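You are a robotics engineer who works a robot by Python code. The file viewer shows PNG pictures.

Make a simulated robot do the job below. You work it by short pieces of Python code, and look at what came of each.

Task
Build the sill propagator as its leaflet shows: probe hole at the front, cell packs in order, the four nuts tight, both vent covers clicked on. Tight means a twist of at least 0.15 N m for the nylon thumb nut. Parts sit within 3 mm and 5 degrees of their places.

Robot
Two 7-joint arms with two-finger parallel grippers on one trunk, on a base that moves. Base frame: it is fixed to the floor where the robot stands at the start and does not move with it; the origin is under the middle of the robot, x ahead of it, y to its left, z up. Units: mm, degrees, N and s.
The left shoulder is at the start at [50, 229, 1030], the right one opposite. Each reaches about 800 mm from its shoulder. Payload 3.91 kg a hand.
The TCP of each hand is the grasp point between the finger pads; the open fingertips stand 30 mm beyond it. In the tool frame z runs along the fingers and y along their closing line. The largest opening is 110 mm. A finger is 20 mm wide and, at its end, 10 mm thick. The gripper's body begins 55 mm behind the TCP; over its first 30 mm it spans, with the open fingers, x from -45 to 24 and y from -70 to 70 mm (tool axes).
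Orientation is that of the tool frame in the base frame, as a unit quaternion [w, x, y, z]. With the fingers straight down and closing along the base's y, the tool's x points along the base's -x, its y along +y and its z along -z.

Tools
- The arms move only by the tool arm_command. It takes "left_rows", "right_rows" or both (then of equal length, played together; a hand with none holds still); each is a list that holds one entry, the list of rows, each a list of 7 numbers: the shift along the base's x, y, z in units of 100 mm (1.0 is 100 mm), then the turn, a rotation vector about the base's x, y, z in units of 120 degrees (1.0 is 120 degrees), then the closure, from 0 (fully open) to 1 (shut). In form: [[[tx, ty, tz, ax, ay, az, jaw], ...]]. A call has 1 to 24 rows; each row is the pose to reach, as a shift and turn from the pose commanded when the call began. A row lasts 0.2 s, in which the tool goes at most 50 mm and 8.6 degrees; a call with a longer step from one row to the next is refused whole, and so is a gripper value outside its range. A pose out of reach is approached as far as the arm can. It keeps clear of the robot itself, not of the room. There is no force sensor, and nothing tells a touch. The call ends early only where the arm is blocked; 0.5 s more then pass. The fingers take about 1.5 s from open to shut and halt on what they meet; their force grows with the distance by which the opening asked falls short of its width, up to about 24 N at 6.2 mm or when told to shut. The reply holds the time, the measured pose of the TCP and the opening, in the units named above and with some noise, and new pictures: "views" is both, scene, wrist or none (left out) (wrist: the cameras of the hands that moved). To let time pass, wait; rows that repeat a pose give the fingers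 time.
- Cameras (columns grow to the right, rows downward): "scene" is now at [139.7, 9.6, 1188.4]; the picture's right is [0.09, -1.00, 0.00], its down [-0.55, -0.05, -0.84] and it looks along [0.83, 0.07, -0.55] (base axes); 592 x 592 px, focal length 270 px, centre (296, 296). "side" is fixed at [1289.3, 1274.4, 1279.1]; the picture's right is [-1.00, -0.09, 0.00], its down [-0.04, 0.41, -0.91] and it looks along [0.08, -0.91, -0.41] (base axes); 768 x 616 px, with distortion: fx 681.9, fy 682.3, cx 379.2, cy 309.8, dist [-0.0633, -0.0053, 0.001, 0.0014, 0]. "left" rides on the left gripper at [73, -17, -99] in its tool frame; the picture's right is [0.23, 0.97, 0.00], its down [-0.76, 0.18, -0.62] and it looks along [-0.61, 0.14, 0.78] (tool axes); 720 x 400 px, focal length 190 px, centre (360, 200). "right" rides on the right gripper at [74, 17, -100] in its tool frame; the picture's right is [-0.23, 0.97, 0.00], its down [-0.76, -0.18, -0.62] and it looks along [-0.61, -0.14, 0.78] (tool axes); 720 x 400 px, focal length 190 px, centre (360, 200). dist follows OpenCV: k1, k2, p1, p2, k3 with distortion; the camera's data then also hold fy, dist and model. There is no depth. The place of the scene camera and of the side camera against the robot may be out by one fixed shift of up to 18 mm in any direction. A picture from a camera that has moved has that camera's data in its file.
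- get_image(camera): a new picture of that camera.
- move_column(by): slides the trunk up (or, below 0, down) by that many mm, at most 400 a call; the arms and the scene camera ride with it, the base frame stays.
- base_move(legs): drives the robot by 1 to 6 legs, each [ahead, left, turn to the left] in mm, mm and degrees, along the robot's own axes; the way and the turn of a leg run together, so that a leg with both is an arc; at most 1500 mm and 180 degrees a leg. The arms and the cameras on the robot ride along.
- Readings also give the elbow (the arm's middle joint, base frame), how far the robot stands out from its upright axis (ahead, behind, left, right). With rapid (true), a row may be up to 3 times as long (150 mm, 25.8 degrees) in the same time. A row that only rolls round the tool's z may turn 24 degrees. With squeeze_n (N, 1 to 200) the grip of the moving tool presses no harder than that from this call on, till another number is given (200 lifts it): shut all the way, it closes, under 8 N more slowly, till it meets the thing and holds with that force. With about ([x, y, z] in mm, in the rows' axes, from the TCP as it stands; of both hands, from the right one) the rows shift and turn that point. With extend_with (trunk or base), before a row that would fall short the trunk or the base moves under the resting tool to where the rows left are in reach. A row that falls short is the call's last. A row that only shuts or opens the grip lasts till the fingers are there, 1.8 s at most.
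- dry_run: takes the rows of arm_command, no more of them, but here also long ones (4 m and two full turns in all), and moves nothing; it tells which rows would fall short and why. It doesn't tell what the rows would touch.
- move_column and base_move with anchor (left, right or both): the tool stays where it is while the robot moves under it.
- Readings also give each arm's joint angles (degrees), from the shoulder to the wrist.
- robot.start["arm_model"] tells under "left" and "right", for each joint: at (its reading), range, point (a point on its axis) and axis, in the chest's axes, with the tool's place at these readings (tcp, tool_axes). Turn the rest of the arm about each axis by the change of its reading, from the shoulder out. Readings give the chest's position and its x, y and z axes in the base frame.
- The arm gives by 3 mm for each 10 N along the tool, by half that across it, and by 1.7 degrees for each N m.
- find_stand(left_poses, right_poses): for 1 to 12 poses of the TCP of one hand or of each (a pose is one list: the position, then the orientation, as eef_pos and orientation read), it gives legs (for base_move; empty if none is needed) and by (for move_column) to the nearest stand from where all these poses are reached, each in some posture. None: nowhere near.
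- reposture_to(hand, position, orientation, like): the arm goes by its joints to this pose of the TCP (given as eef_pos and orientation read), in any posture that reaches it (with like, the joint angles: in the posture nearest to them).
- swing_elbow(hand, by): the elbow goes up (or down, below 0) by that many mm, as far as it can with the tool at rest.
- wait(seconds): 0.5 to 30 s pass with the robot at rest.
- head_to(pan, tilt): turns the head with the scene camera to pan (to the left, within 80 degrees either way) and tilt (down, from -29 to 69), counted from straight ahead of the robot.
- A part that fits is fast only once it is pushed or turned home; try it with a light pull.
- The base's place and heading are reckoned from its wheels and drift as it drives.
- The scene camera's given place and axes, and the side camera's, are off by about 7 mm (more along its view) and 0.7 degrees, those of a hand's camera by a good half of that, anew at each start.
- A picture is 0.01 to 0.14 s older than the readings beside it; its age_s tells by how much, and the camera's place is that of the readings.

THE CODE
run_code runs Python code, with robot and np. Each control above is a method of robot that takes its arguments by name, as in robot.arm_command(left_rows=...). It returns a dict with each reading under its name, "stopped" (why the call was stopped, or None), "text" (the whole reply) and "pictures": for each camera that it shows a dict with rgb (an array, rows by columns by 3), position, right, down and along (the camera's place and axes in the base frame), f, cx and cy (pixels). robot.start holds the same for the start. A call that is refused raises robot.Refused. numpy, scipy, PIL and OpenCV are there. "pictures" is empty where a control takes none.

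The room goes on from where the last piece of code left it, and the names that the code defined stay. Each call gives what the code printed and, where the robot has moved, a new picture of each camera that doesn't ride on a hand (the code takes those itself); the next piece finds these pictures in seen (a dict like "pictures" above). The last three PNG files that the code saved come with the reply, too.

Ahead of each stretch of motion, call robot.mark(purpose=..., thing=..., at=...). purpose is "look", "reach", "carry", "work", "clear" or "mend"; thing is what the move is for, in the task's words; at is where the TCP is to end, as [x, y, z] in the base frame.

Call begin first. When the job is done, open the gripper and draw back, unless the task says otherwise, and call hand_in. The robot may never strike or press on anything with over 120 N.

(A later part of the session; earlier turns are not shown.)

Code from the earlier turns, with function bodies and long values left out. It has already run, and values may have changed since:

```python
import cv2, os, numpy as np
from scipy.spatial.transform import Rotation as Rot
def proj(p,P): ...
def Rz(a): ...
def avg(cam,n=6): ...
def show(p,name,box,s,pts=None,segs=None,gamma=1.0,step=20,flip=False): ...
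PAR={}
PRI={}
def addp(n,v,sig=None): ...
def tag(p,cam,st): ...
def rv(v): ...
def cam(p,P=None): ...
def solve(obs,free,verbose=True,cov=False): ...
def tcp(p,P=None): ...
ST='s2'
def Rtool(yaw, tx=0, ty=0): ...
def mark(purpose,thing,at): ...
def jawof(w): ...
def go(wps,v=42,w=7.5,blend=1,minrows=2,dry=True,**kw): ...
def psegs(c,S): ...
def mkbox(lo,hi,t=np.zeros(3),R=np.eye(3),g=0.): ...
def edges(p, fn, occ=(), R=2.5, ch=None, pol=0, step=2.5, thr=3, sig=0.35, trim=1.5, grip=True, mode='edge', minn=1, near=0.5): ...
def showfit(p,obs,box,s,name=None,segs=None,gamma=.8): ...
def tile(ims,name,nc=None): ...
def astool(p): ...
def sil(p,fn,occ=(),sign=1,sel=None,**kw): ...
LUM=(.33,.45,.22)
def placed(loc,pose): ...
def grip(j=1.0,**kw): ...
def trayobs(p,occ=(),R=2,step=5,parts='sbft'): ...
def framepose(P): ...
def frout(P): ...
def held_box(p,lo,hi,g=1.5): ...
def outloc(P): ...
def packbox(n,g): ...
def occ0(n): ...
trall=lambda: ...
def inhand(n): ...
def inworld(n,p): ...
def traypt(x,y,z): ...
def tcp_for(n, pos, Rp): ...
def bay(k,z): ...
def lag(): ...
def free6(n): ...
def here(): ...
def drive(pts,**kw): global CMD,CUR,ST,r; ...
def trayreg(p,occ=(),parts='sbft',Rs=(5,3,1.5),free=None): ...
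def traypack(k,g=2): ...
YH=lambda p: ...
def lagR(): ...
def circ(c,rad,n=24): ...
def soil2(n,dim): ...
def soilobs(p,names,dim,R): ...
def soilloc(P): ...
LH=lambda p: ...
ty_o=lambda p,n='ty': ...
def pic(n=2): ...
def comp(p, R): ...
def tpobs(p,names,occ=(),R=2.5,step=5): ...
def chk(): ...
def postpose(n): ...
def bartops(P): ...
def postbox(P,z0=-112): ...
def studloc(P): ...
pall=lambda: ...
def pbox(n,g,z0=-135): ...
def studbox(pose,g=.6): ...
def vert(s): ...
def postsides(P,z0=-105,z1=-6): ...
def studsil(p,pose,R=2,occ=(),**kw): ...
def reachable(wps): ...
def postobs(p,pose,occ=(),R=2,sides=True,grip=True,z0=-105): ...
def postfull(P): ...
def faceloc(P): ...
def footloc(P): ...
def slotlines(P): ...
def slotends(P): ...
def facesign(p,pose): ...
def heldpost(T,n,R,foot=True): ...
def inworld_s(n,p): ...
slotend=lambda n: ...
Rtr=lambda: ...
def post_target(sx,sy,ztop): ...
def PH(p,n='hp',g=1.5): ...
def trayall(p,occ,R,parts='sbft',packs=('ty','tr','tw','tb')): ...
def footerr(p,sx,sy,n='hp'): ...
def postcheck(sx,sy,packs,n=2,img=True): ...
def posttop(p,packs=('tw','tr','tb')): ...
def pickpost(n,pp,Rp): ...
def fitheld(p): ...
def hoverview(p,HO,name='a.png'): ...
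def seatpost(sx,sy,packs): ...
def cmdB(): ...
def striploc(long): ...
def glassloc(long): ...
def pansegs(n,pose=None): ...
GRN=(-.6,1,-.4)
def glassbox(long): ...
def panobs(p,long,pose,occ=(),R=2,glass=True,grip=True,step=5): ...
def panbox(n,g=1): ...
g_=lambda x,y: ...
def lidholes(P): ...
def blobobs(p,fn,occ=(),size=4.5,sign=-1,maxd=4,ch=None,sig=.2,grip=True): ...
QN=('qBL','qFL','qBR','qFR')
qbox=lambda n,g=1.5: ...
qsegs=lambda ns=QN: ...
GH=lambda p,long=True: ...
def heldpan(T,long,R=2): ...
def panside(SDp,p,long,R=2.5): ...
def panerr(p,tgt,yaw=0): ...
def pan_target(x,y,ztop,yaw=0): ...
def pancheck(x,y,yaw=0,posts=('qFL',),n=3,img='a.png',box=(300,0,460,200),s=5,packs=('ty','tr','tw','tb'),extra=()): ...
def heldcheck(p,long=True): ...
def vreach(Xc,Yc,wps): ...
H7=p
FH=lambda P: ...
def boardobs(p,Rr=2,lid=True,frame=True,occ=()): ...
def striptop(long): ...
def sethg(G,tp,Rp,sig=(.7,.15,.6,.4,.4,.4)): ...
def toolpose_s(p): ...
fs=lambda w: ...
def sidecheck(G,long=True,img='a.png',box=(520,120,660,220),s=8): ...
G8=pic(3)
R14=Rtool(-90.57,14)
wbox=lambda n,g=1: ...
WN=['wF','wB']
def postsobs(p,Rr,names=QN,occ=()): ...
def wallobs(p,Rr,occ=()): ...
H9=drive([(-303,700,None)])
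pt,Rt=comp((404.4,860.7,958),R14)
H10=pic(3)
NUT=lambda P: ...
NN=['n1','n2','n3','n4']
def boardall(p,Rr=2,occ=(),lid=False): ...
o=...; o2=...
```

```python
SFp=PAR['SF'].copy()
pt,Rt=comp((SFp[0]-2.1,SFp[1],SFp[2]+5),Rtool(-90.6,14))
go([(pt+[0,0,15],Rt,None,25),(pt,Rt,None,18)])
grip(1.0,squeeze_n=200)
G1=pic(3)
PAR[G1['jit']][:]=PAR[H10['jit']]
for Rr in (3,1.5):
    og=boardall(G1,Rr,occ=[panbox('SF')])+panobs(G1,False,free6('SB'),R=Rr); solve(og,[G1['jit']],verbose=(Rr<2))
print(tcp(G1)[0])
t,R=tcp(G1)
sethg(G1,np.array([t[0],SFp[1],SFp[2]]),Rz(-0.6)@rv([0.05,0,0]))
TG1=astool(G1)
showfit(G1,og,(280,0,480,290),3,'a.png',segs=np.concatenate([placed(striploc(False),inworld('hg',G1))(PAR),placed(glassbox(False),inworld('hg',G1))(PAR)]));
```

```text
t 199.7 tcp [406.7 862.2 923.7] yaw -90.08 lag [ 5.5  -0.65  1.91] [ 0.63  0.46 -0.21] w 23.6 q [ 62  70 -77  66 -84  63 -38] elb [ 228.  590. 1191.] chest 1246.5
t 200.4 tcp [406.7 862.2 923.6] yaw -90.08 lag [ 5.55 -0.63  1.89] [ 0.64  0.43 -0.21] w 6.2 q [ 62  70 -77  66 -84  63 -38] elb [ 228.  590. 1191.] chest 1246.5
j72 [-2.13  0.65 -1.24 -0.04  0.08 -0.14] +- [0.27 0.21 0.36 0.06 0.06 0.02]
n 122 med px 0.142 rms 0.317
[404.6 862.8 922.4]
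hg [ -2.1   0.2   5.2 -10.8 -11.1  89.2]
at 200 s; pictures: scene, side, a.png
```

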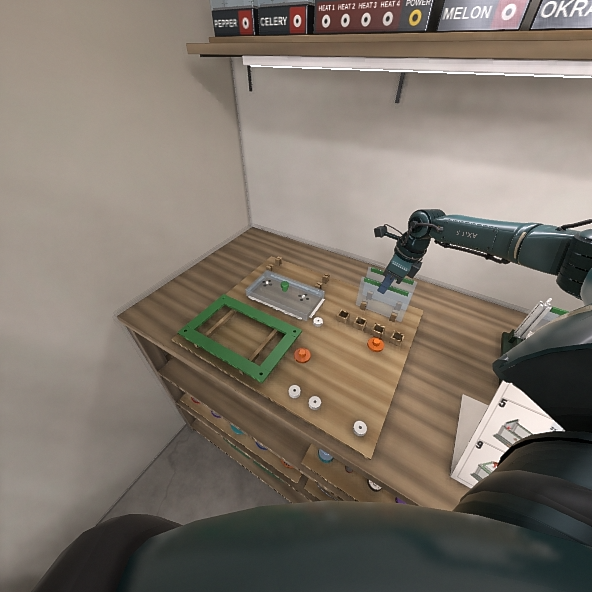

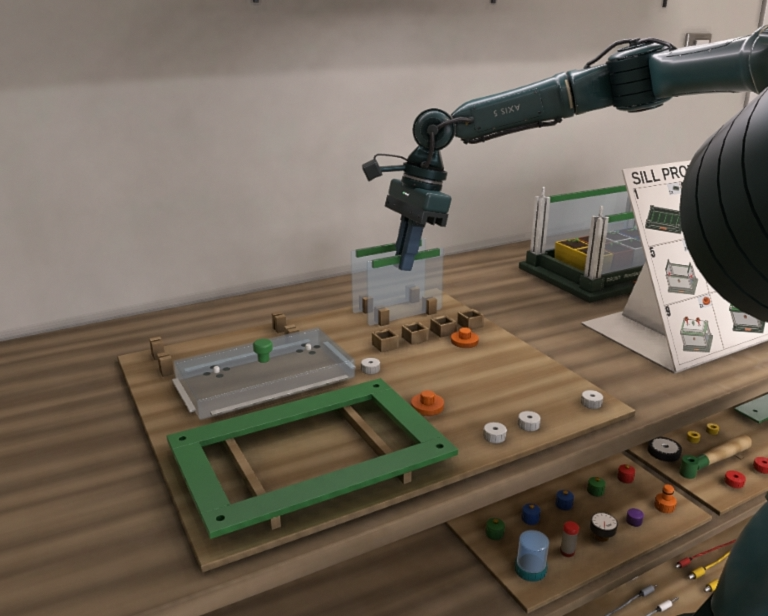

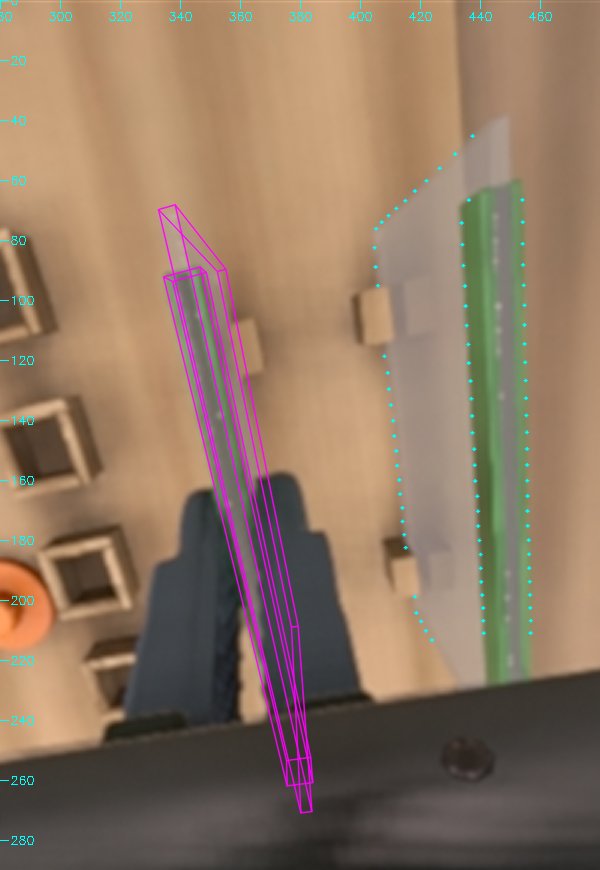

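```python
pt,Rt=pan_target(0,-125,950+109+24,-90)
mark('carry','short panel',pt-[0,0,133])
pc,Rc=cmdB(); pt2,Rt2=comp(pt,Rt)
go([(pc+[0,0,28],Rc,None,14),(pc+[0,-25,125],Rc,None),([pc[0],690,1092],Rz(-25)@Rc,None),([pt2[0],330,1092],Rt2,None),(pt2,Rt2,None,30)])
G2=pic(3); TG2=astool(G2)
show(G2,'a.png',(200,0,560,290),3.5,segs=psegs(cam(G2),np.concatenate([placed(bartops,free6(n))(PAR) for n in QN])),gamma=.8);
```

```text
t 204.8 tcp [ 405.2  262.2 1089.3] yaw 179.27 lag [ 5.22 -2.86  1.41] [ 0.42 -0.47 -0.32] w 6.4 q [ 79 125 -88  49 -77  74 -16] elb [  74.  365. 1276.] chest 1243.9
at 205 s; pictures: scene, side, a.png
```

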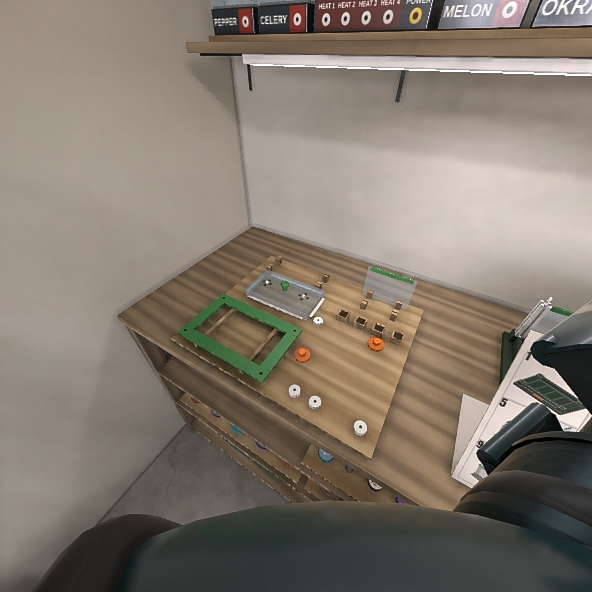

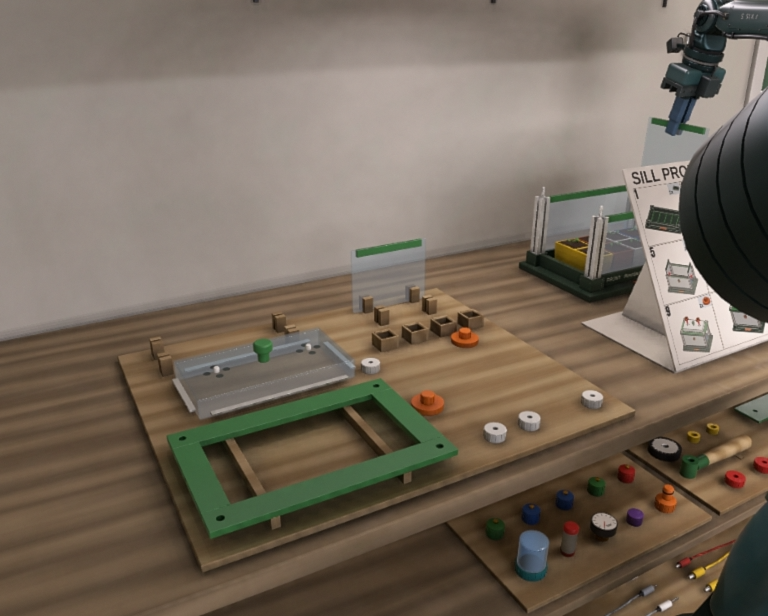

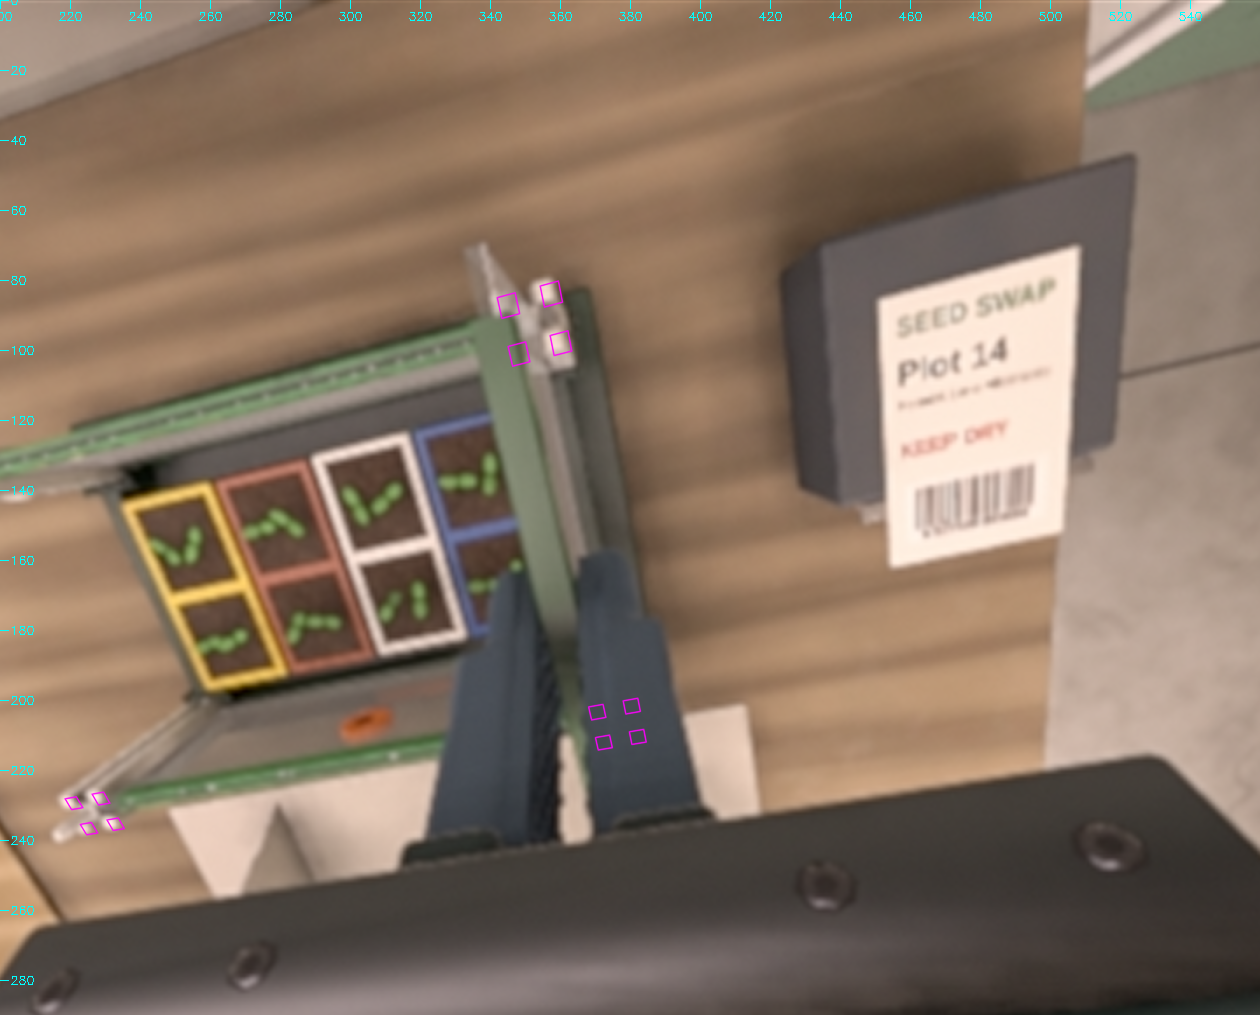

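```python
def heldshort(Tt,R=2):
    o=heldpan(Tt,False,R)
    def se(P): g=P['gd']; return np.array([[(g[4],g[3],0),(-g[4],g[3],0)]],float)
    o+=edges(Tt,placed(se,inhand('hg')),R=R,ch=GRN,pol=1,step=1.5,thr=2,grip='all',near=.3,sig=.5,trim=1.5)
    return o
SDg=tag(avg('side',8),'side',None)
def regtray(p,occ=(),posts=QN,Rs=(5,3,1.5),free=None,verbose=False):
    for Rr in Rs:
        o=trayall(p,list(occ)+[qbox(n,3) for n in QN]+[wbox(n) for n in WN],Rr,parts='sft')
        if Rr<4: o+=postsobs(p,Rr,posts,occ)
        solve(o,free or [p['jit']],verbose=verbose and Rr==Rs[-1])
    return o
o=regtray(G2,GH(G2,False),('qBR','qFL','qBL'),verbose=True)
for Rr in (2.5,1.5):
    HO=heldshort(TG1,Rr)+heldshort(TG2,Rr); solve(HO,['hg'],verbose=(Rr<2))
e=panerr(G2,traypt(0,-125,950),-90)
a=showfit(TG1,HO,(320,55,390,185),7); b=showfit(TG2,HO,(320,55,390,185),7); c_=showfit(G2,o,(320,55,390,185),7,segs=placed(glassbox(False),inworld('hg',G2))(PAR))
tile([a,b,c_],'a.png')
```

```text
j73 [-0.06 -2.08 -0.42 -0.04  0.22 -0.01] +- [0.43 0.46 0.34 0.08 0.06 0.04]
n 170 med px 0.255 rms 0.356
hg [ -1.68   0.02   5.58 -11.81 -10.69  89.18] +- [0.1  0.09 0.49 0.15 0.17 0.1 ]
n 138 med px 0.232 rms 0.384
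near corner [ 3.3  3.1 25.1] far corner [ 3.7  3.1 24.2] tilt [0.4 0.7 0.2]
at 205 s; pictures: a.png
```

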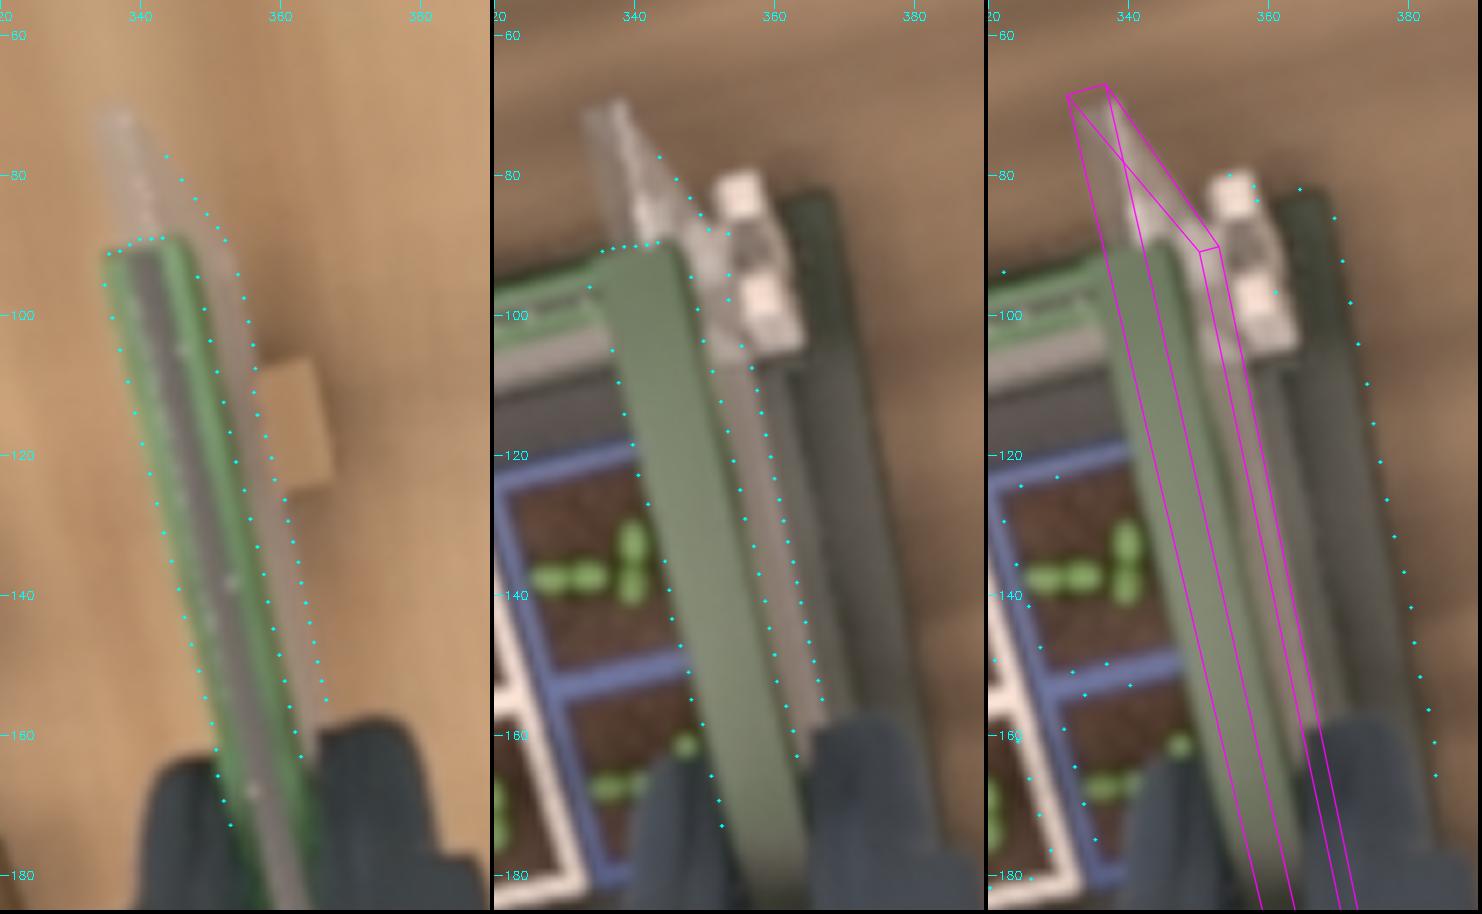

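```python
for Rr in (1.5,):
    HO=heldshort(TG2,Rr); solve(HO,['hg'],verbose=(Rr<2))
old=PAR['hg'].copy(); PRI['so']=(PAR['so'].copy(),np.ones(3)*3)
for Rr in (3,1.5):
    so=panside(SDg,G2,False,Rr); solve(HO+so,['hg','so'],verbose=(Rr<2))
showfit(SDg,so,(630,100,720,180),10,'b.png',segs=placed(glassbox(False),inworld_s('hg',G2))(PAR))
e=panerr(G2,traypt(0,-125,950),-90)
```

```text
hg [ -1.72   0.12   4.94 -11.59 -10.59  89.3 ] +- [0.13 0.1  0.52 0.2  0.22 0.12]
n 67 med px 0.129 rms 0.359
hg [ -1.76   0.11   4.99 -11.45 -10.44  89.3 ] +- [0.12 0.1  0.51 0.13 0.15 0.12]
so [ 1.5  -3.11 -3.73] +- [1.75 2.21 0.65]
n 102 med px 0.116 rms 0.3
near corner [ 3.4  3.6 26.2] far corner [ 4.1  3.6 24.3] tilt [0.8 0.6 0.3]
at 205 s; pictures: b.png
```

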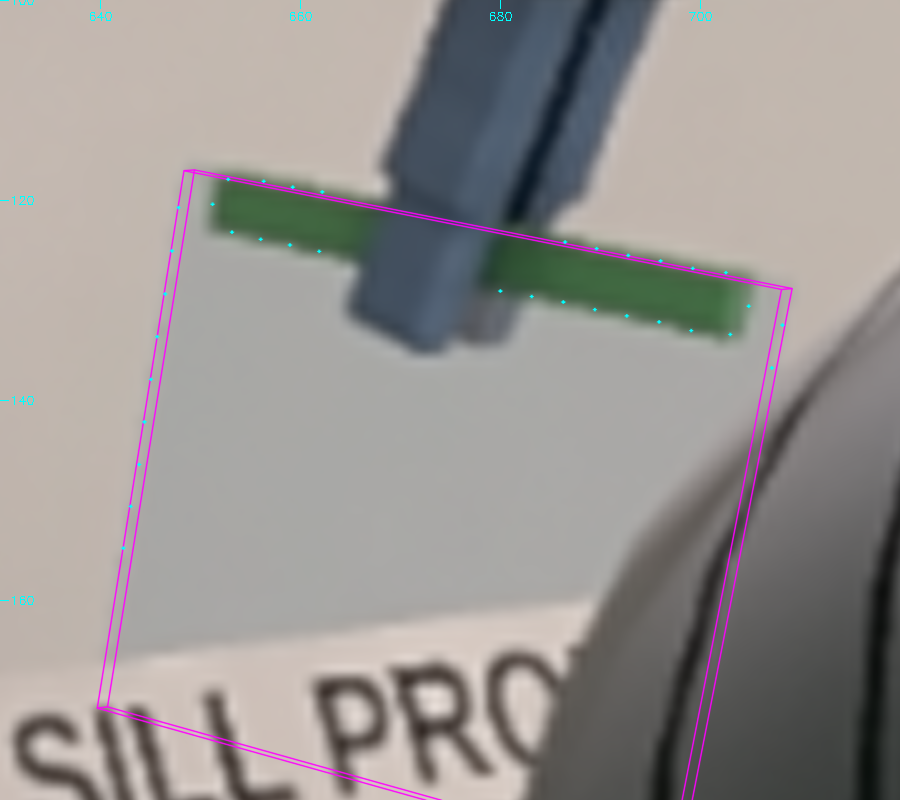

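```python
def pstep(x,y,yaw,dz,v=8,v0=3):
    pt,Rt=comp(*pan_target(x,y,950+108.4+dz,yaw)); pc,Rc=cmdB()
    go([([pt[0],pt[1],pc[2]-1.5],Rt,None,v0),(pt,Rt,None,v)])
def scheck(x,y,yaw,posts,img='a.png',box=(300,30,400,160),s=6):
    p=pic(3); o=regtray(p,GH(p,False),posts); print('jit',PAR[p['jit']],sum(len(k['uv']) for k in o)); e=panerr(p,traypt(x,y,950),yaw)
    old=PAR['hg'].copy(); pr=PRI['hg']; PRI['hg']=(old.copy(),np.array([1,.3,1,1,1,1.]))
    HO=heldshort(astool(p),2.5); solve(HO,['hg'],verbose=False); print('in-hand change',(PAR['hg']-old).round(2)); PAR['hg'][:]=old; PRI['hg']=pr
    if img: tile([show(p,None,box,s,gamma=.75),showfit(p,o,box,s,None,gamma=.75,segs=np.concatenate([placed(glassbox(False),inworld('hg',p))(PAR)]+[placed(bartops,free6(n))(PAR) for n in posts]))],img)
    return p
pstep(0,-125,-90,4)
G3=scheck(0,-125,-90,('qBR','qFL','qBL'))
```

```text
t 206.5 tcp [ 403.   270.5 1066.7] yaw 178.72 lag [5.   0.52 0.04] [ 0.41 -0.76 -0.6 ] w 6.4 q [ 81 126 -92  53 -78  72 -13] elb [  70.  362. 1270.] chest 1243.9
jit [-0.2 -1.7  0.3  0.   0.2 -0. ] 172
near corner [-3.6  0.1  3.7] far corner [-4.3  0.1  3. ] tilt [ 0.3  0.1 -0.3]
in-hand change [ 0.3  0.  -1.  -1.1 -1.2 -0. ]
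at 206 s; pictures: scene, side, a.png
```

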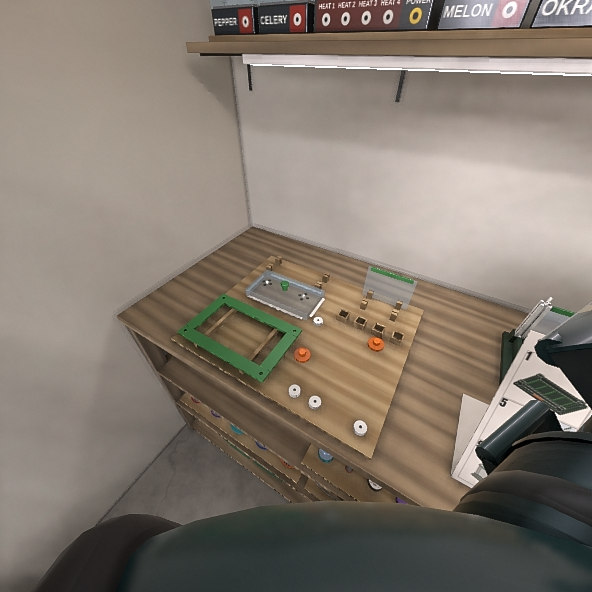

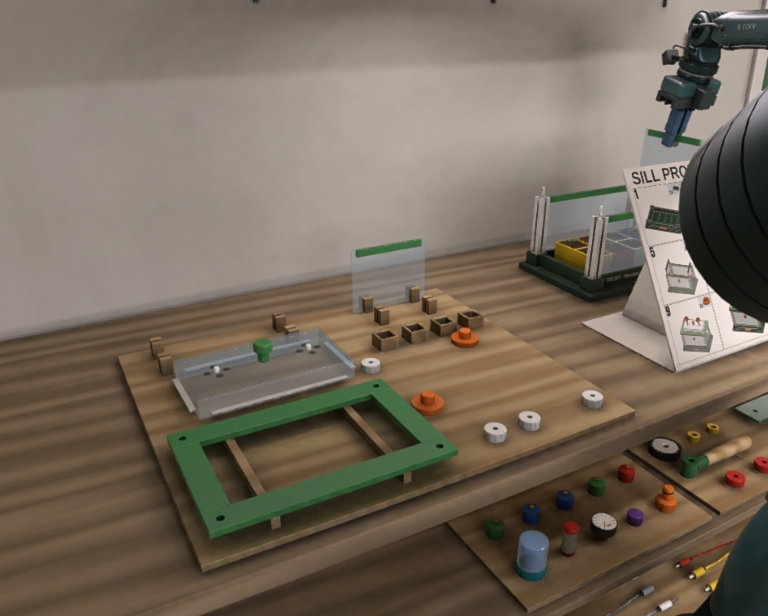

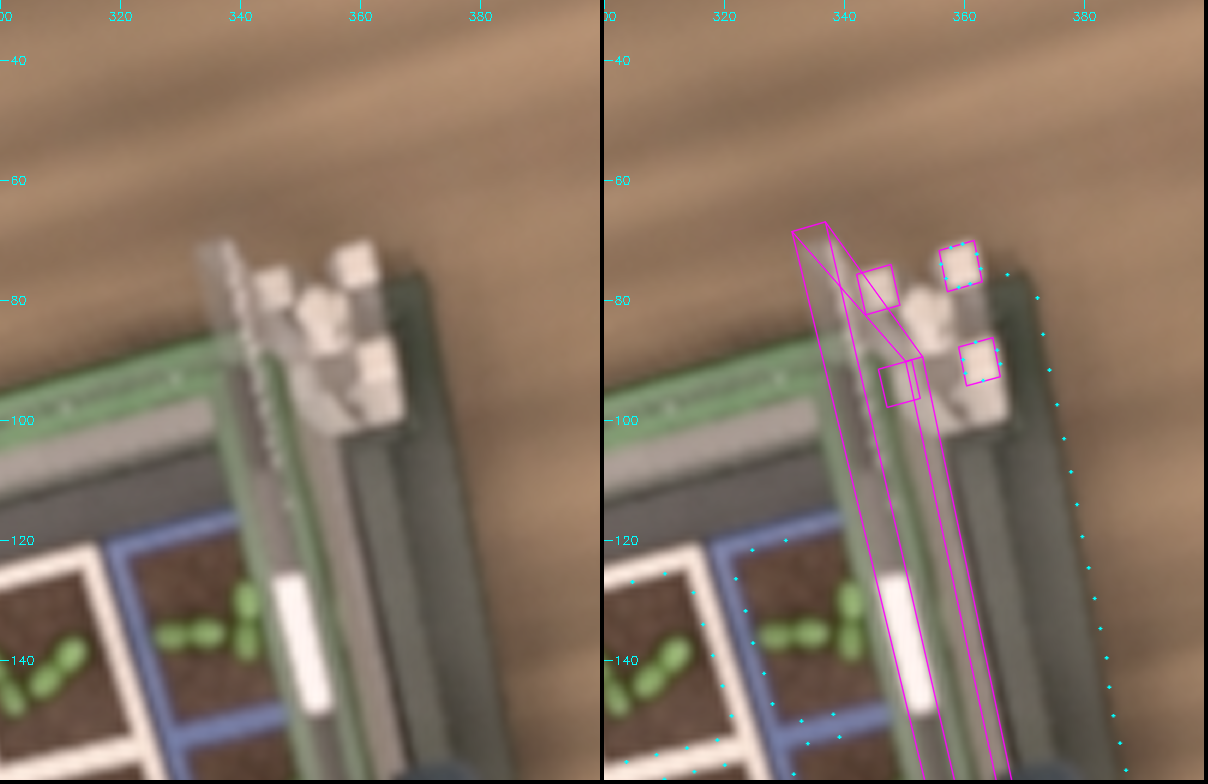

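```python
pt,Rt=comp(*pan_target(0,-125,950+108.4+3,-90)); pc,Rc=cmdB()
go([(pc+(pt-pc)*0.8,Rt,None,2)])
G4=scheck(0,-125,-90,('qBR','qFL','qBL'))
```

```text
t 207.3 tcp [ 403.6  265.2 1068.8] yaw 179.36 lag [ 5.4  -1.76  2.41] [ 0.67 -0.28 -0.26] w 6.4 q [ 81 125 -92  50 -77  73 -15] elb [  75.  363. 1270.] chest 1243.9
jit [-0.9 -1.2 -1.2  0.   0.3 -0.1] 186
near corner [ 0.2 -1.4  3.3] far corner [ 0.8 -1.4  4.5] tilt [-0.5  0.2  0.2]
in-hand change [ 0.3 -0.2 -0.3 -0.1 -0.1 -0.2]
at 207 s; pictures: scene, side, a.png
```

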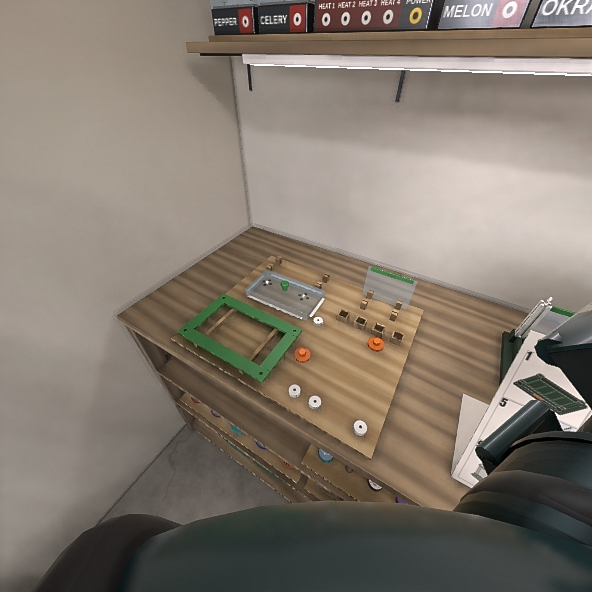

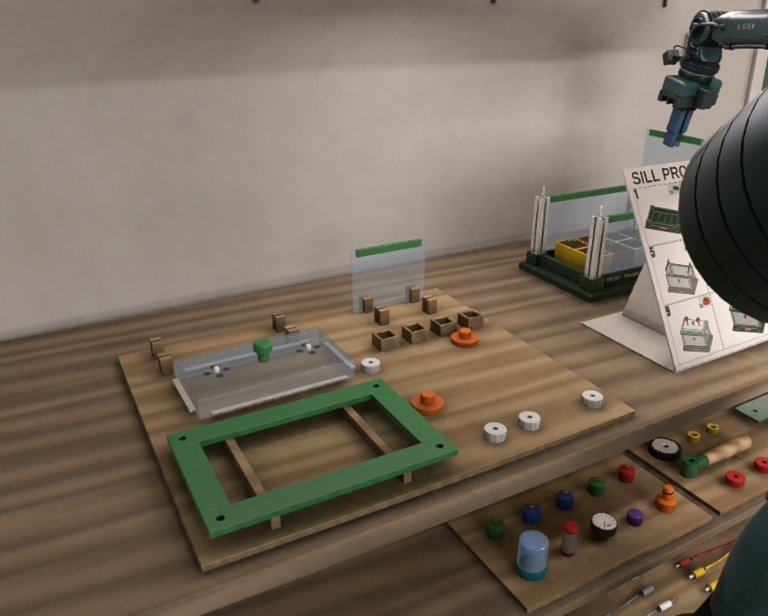

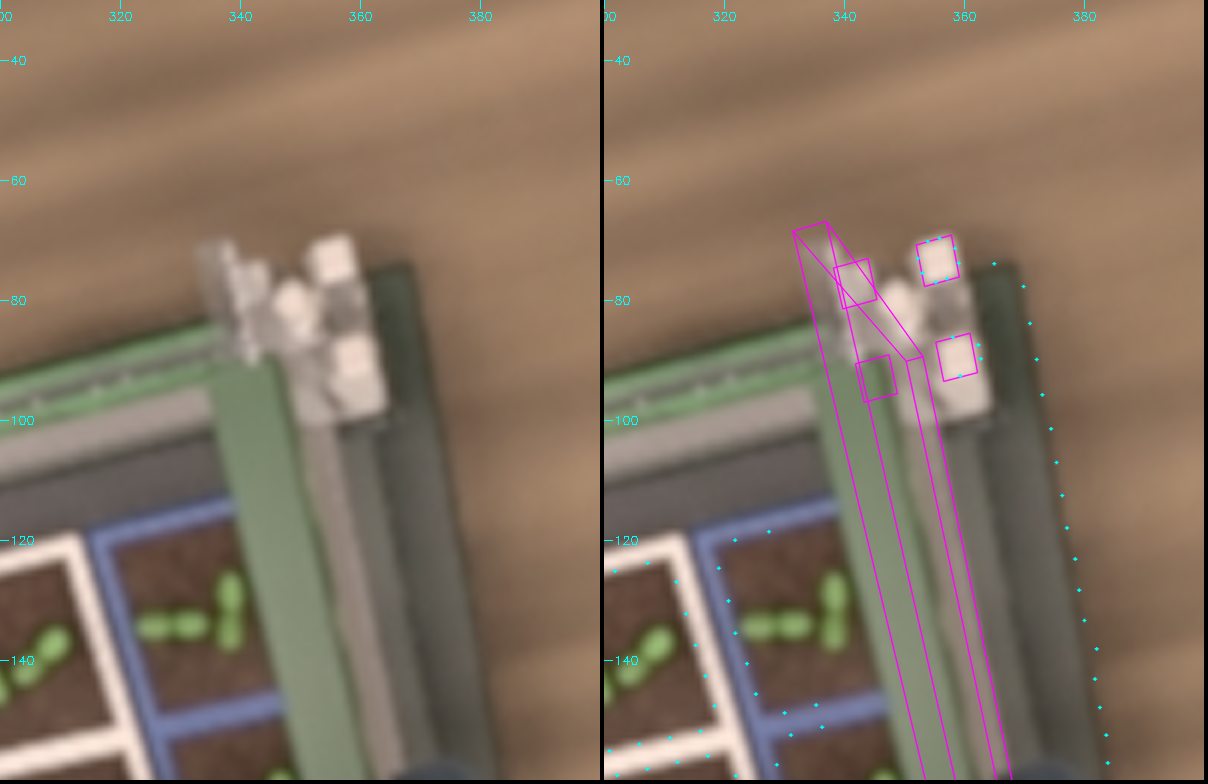

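```python
def pins(x,y,yaw,dz,gain=.6,v=6):
    pt,Rt=comp(*pan_target(x,y,950+108.4+dz,yaw)); pc,Rc=cmdB()
    Rg=rv(gain*np.degrees(Rot.from_matrix(Rt@Rc.T).as_rotvec()))@Rc
    pg=np.r_[pc[:2]+gain*(pt-pc)[:2],pt[2]]
    go([([pg[0],pg[1],pc[2]-1.5],Rg,None,2),(pg,Rg,None,v)])
pins(0,-125,-90,-14)
G5=scheck(0,-125,-90,('qBR','qFL','qBL'))
```

```text
t 208.7 tcp [ 402.3  266.2 1049.8] yaw 179.36 lag [ 3.84 -1.34  1.38] [ 0.32 -0.22 -0.12] w 6.4 q [ 83 125 -95  51 -77  70 -14] elb [  74.  365. 1262.] chest 1243.9
jit [ 0.  -1.3  0.2  0.1  0.2 -0.1] 185
near corner [  0.3  -1.1 -13.8] far corner [  0.9  -1.1 -13.4] tilt [-0.2 -0.2  0.2]
in-hand change [ 0.5 -0.  -1.1 -0.1 -0.3 -0.1]
at 209 s; pictures: scene, side, a.png
```

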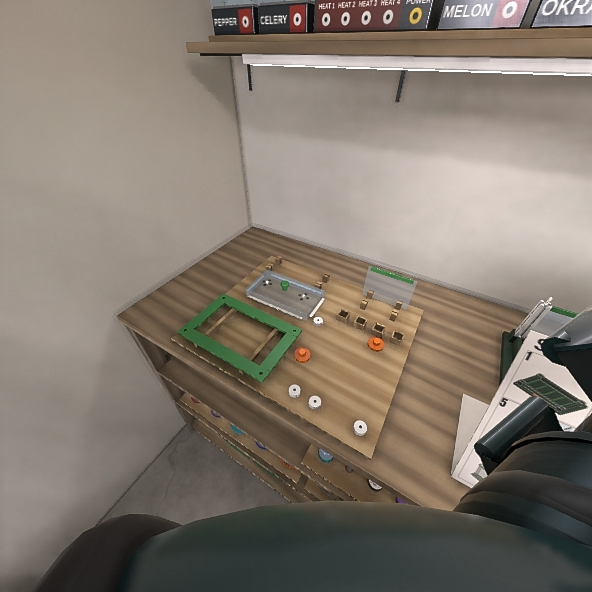

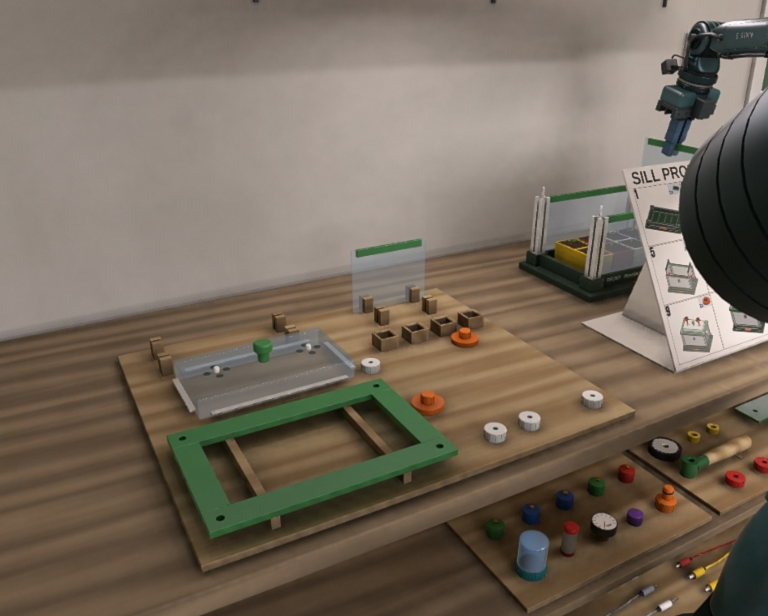

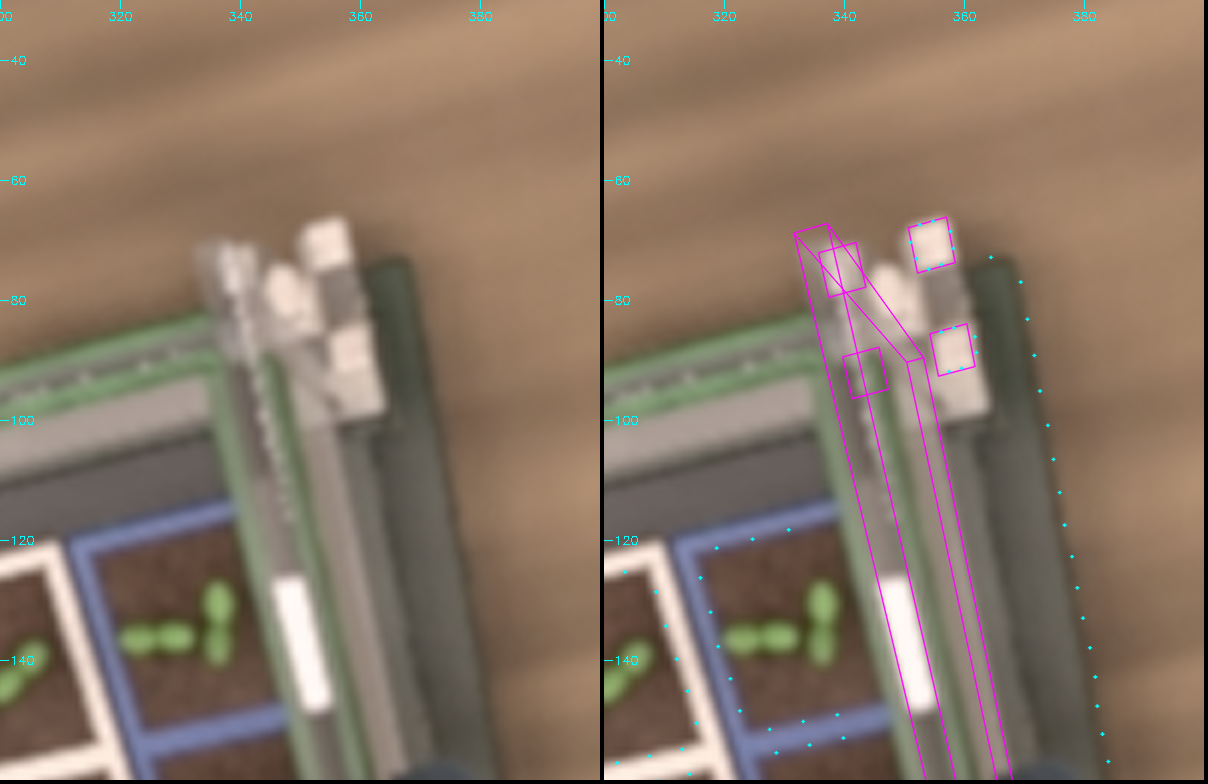

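```python
def phome(x,y,yaw,ztop=947.5,gain=.8):
    pt,Rt=comp(*pan_target(x,y,ztop,yaw)); pc,Rc=cmdB()
    Rg=rv(gain*np.degrees(Rot.from_matrix(Rt@Rc.T).as_rotvec()))@Rc
    pg=np.r_[pc[:2]+gain*(pt-pc)[:2],pt[2]]
    go([([pg[0],pg[1],pc[2]-12],Rg,None,12),(pg+[0,0,14],Rg,None,14),(pg,Rg,None,7)])
phome(0,-125,-90)
G6=scheck(0,-125,-90,('qBR',),box=(260,20,400,200),s=4.5)
```

```text
t 211.0 tcp [404.6 265.9 955.2] yaw 178.9 lag [ 5.54 -1.76  4.  ] [ 0.36 -0.64 -0.38] w 6.4 q [  98  122 -114   46  -78   61  -17] elb [  85.  372. 1214.] chest 1244.3
jit [-1.1  0.   0.3 -0.1  0.1  0.1] 253
near corner [  -0.6    1.3 -107.6] far corner [  -0.6    1.3 -108.7] tilt [ 0.4 -0.1 -0. ]
in-hand change [ 0.5 -0.1 -1.3 -1.1 -1.5  0.1]
at 211 s; pictures: scene, side, a.png
```

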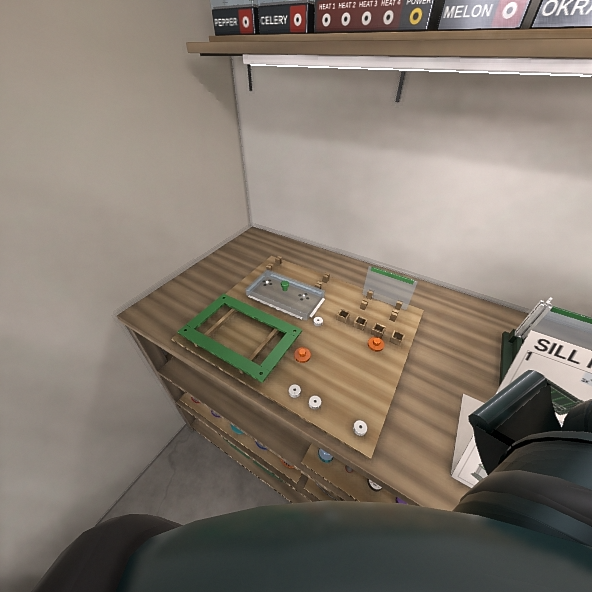

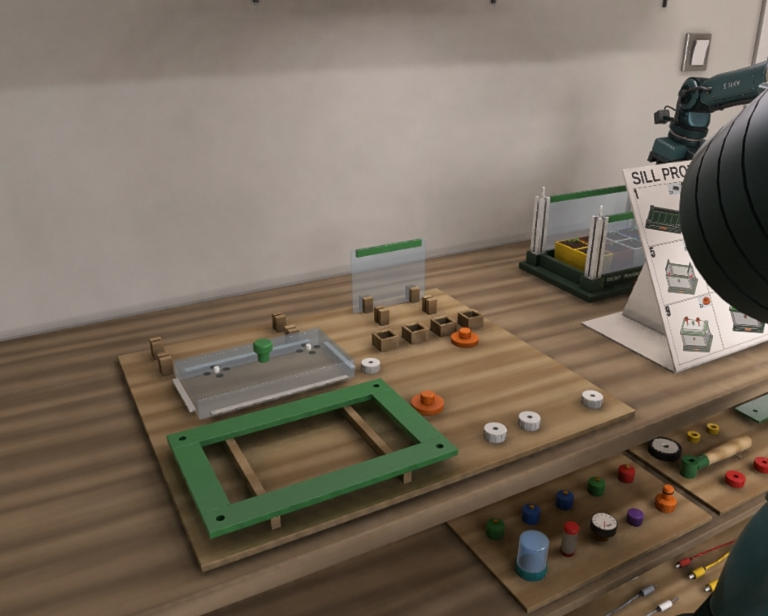

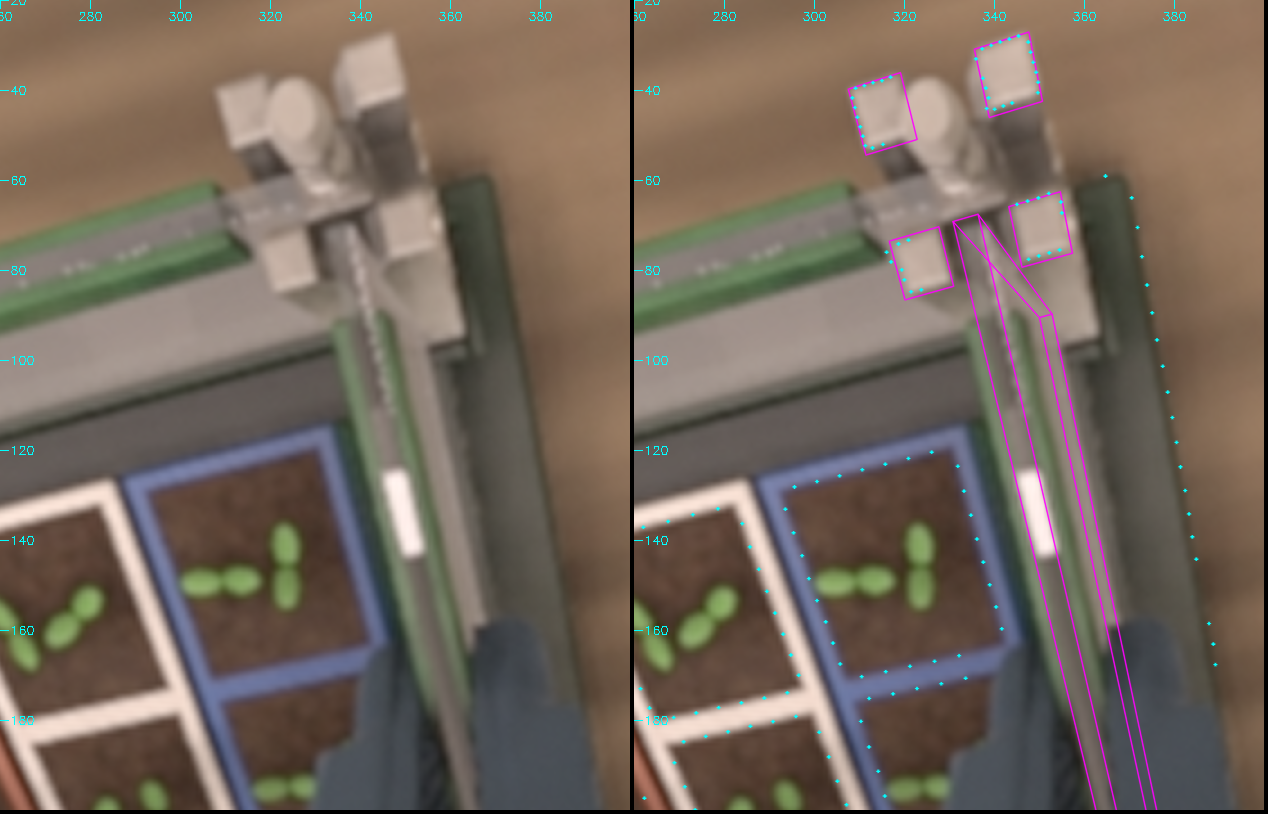

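```python
pc,Rc=cmdB()
mark('clear','short panel',pc+[0,0,75])
grip(jawof(24))
mark('reach','second short panel',(458,861,921))
ph=np.array([458.1,861.0,958])-[4.5,-0.5,0.5]; Rh=rv([-.5,-.45,.3])@Rtool(-90.5,14)
go([(pc+[-6,0,42],Rc,None,30),(pc+[0,50,80],Rz(8)@Rc,None),([430,590,1030],Rz(55)@Rc,None),(ph+[-3,-45,30],Rh,None),(ph,Rh,None,30)])
H11=pic(3)
for Rr in (3,1.5):
    o=boardall(H11,Rr); solve(o,[H11['jit']],verbose=(Rr<2))
PRI['SB']=(PAR['SB'].copy(),np.array([2,2,.5,.1,.2,.2]))
for Rr in (3.5,2,1.5):
    o2=edges(H11,placed(striptop(False),free6('SB')),R=Rr,ch=GRN,pol=1,step=3,thr=2,sig=.4,trim=1)
    solve(o+o2,[H11['jit'],'SB'],verbose=(Rr<2))
print(tcp(H11)[0])
showfit(H11,o+o2,(100,0,470,280),3.6,'a.png');
```

```text
t 212.2 tcp [404.5 266.7 954.5] yaw 178.76 lag [ 5.38 -0.96  3.31] [ 0.41 -0.53 -0.53] w 24.1 q [  98  122 -114   46  -78   61  -17] elb [  82.  370. 1216.] chest 1244.5
t 216.3 tcp [459.7 860.6 959.5] yaw -90.75 lag [ 6.07 -0.89  1.98] [ 0.44  0.56 -0.57] w 24.1 q [ 79  64 -94  47 -73  67 -50] elb [ 233.  632. 1213.] chest 1244.3
j78 [-0.47  0.82 -1.33 -0.18 -0.08 -0.01] +- [0.45 0.61 0.73 0.07 0.08 0.06]
n 41 med px 0.334 rms 0.286
j78 [-0.18  1.   -3.58 -0.11  0.17  0.05] +- [0.44 0.6  0.68 0.07 0.08 0.06]
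SB [460.61 862.71 916.54   0.06   1.42  -0.52] +- [0.37 0.47 0.49 0.1  0.2  0.09]
n 117 med px 0.368 rms 0.417
[459.5 861.6 955.9]
at 216 s; pictures: scene, side, a.png
```

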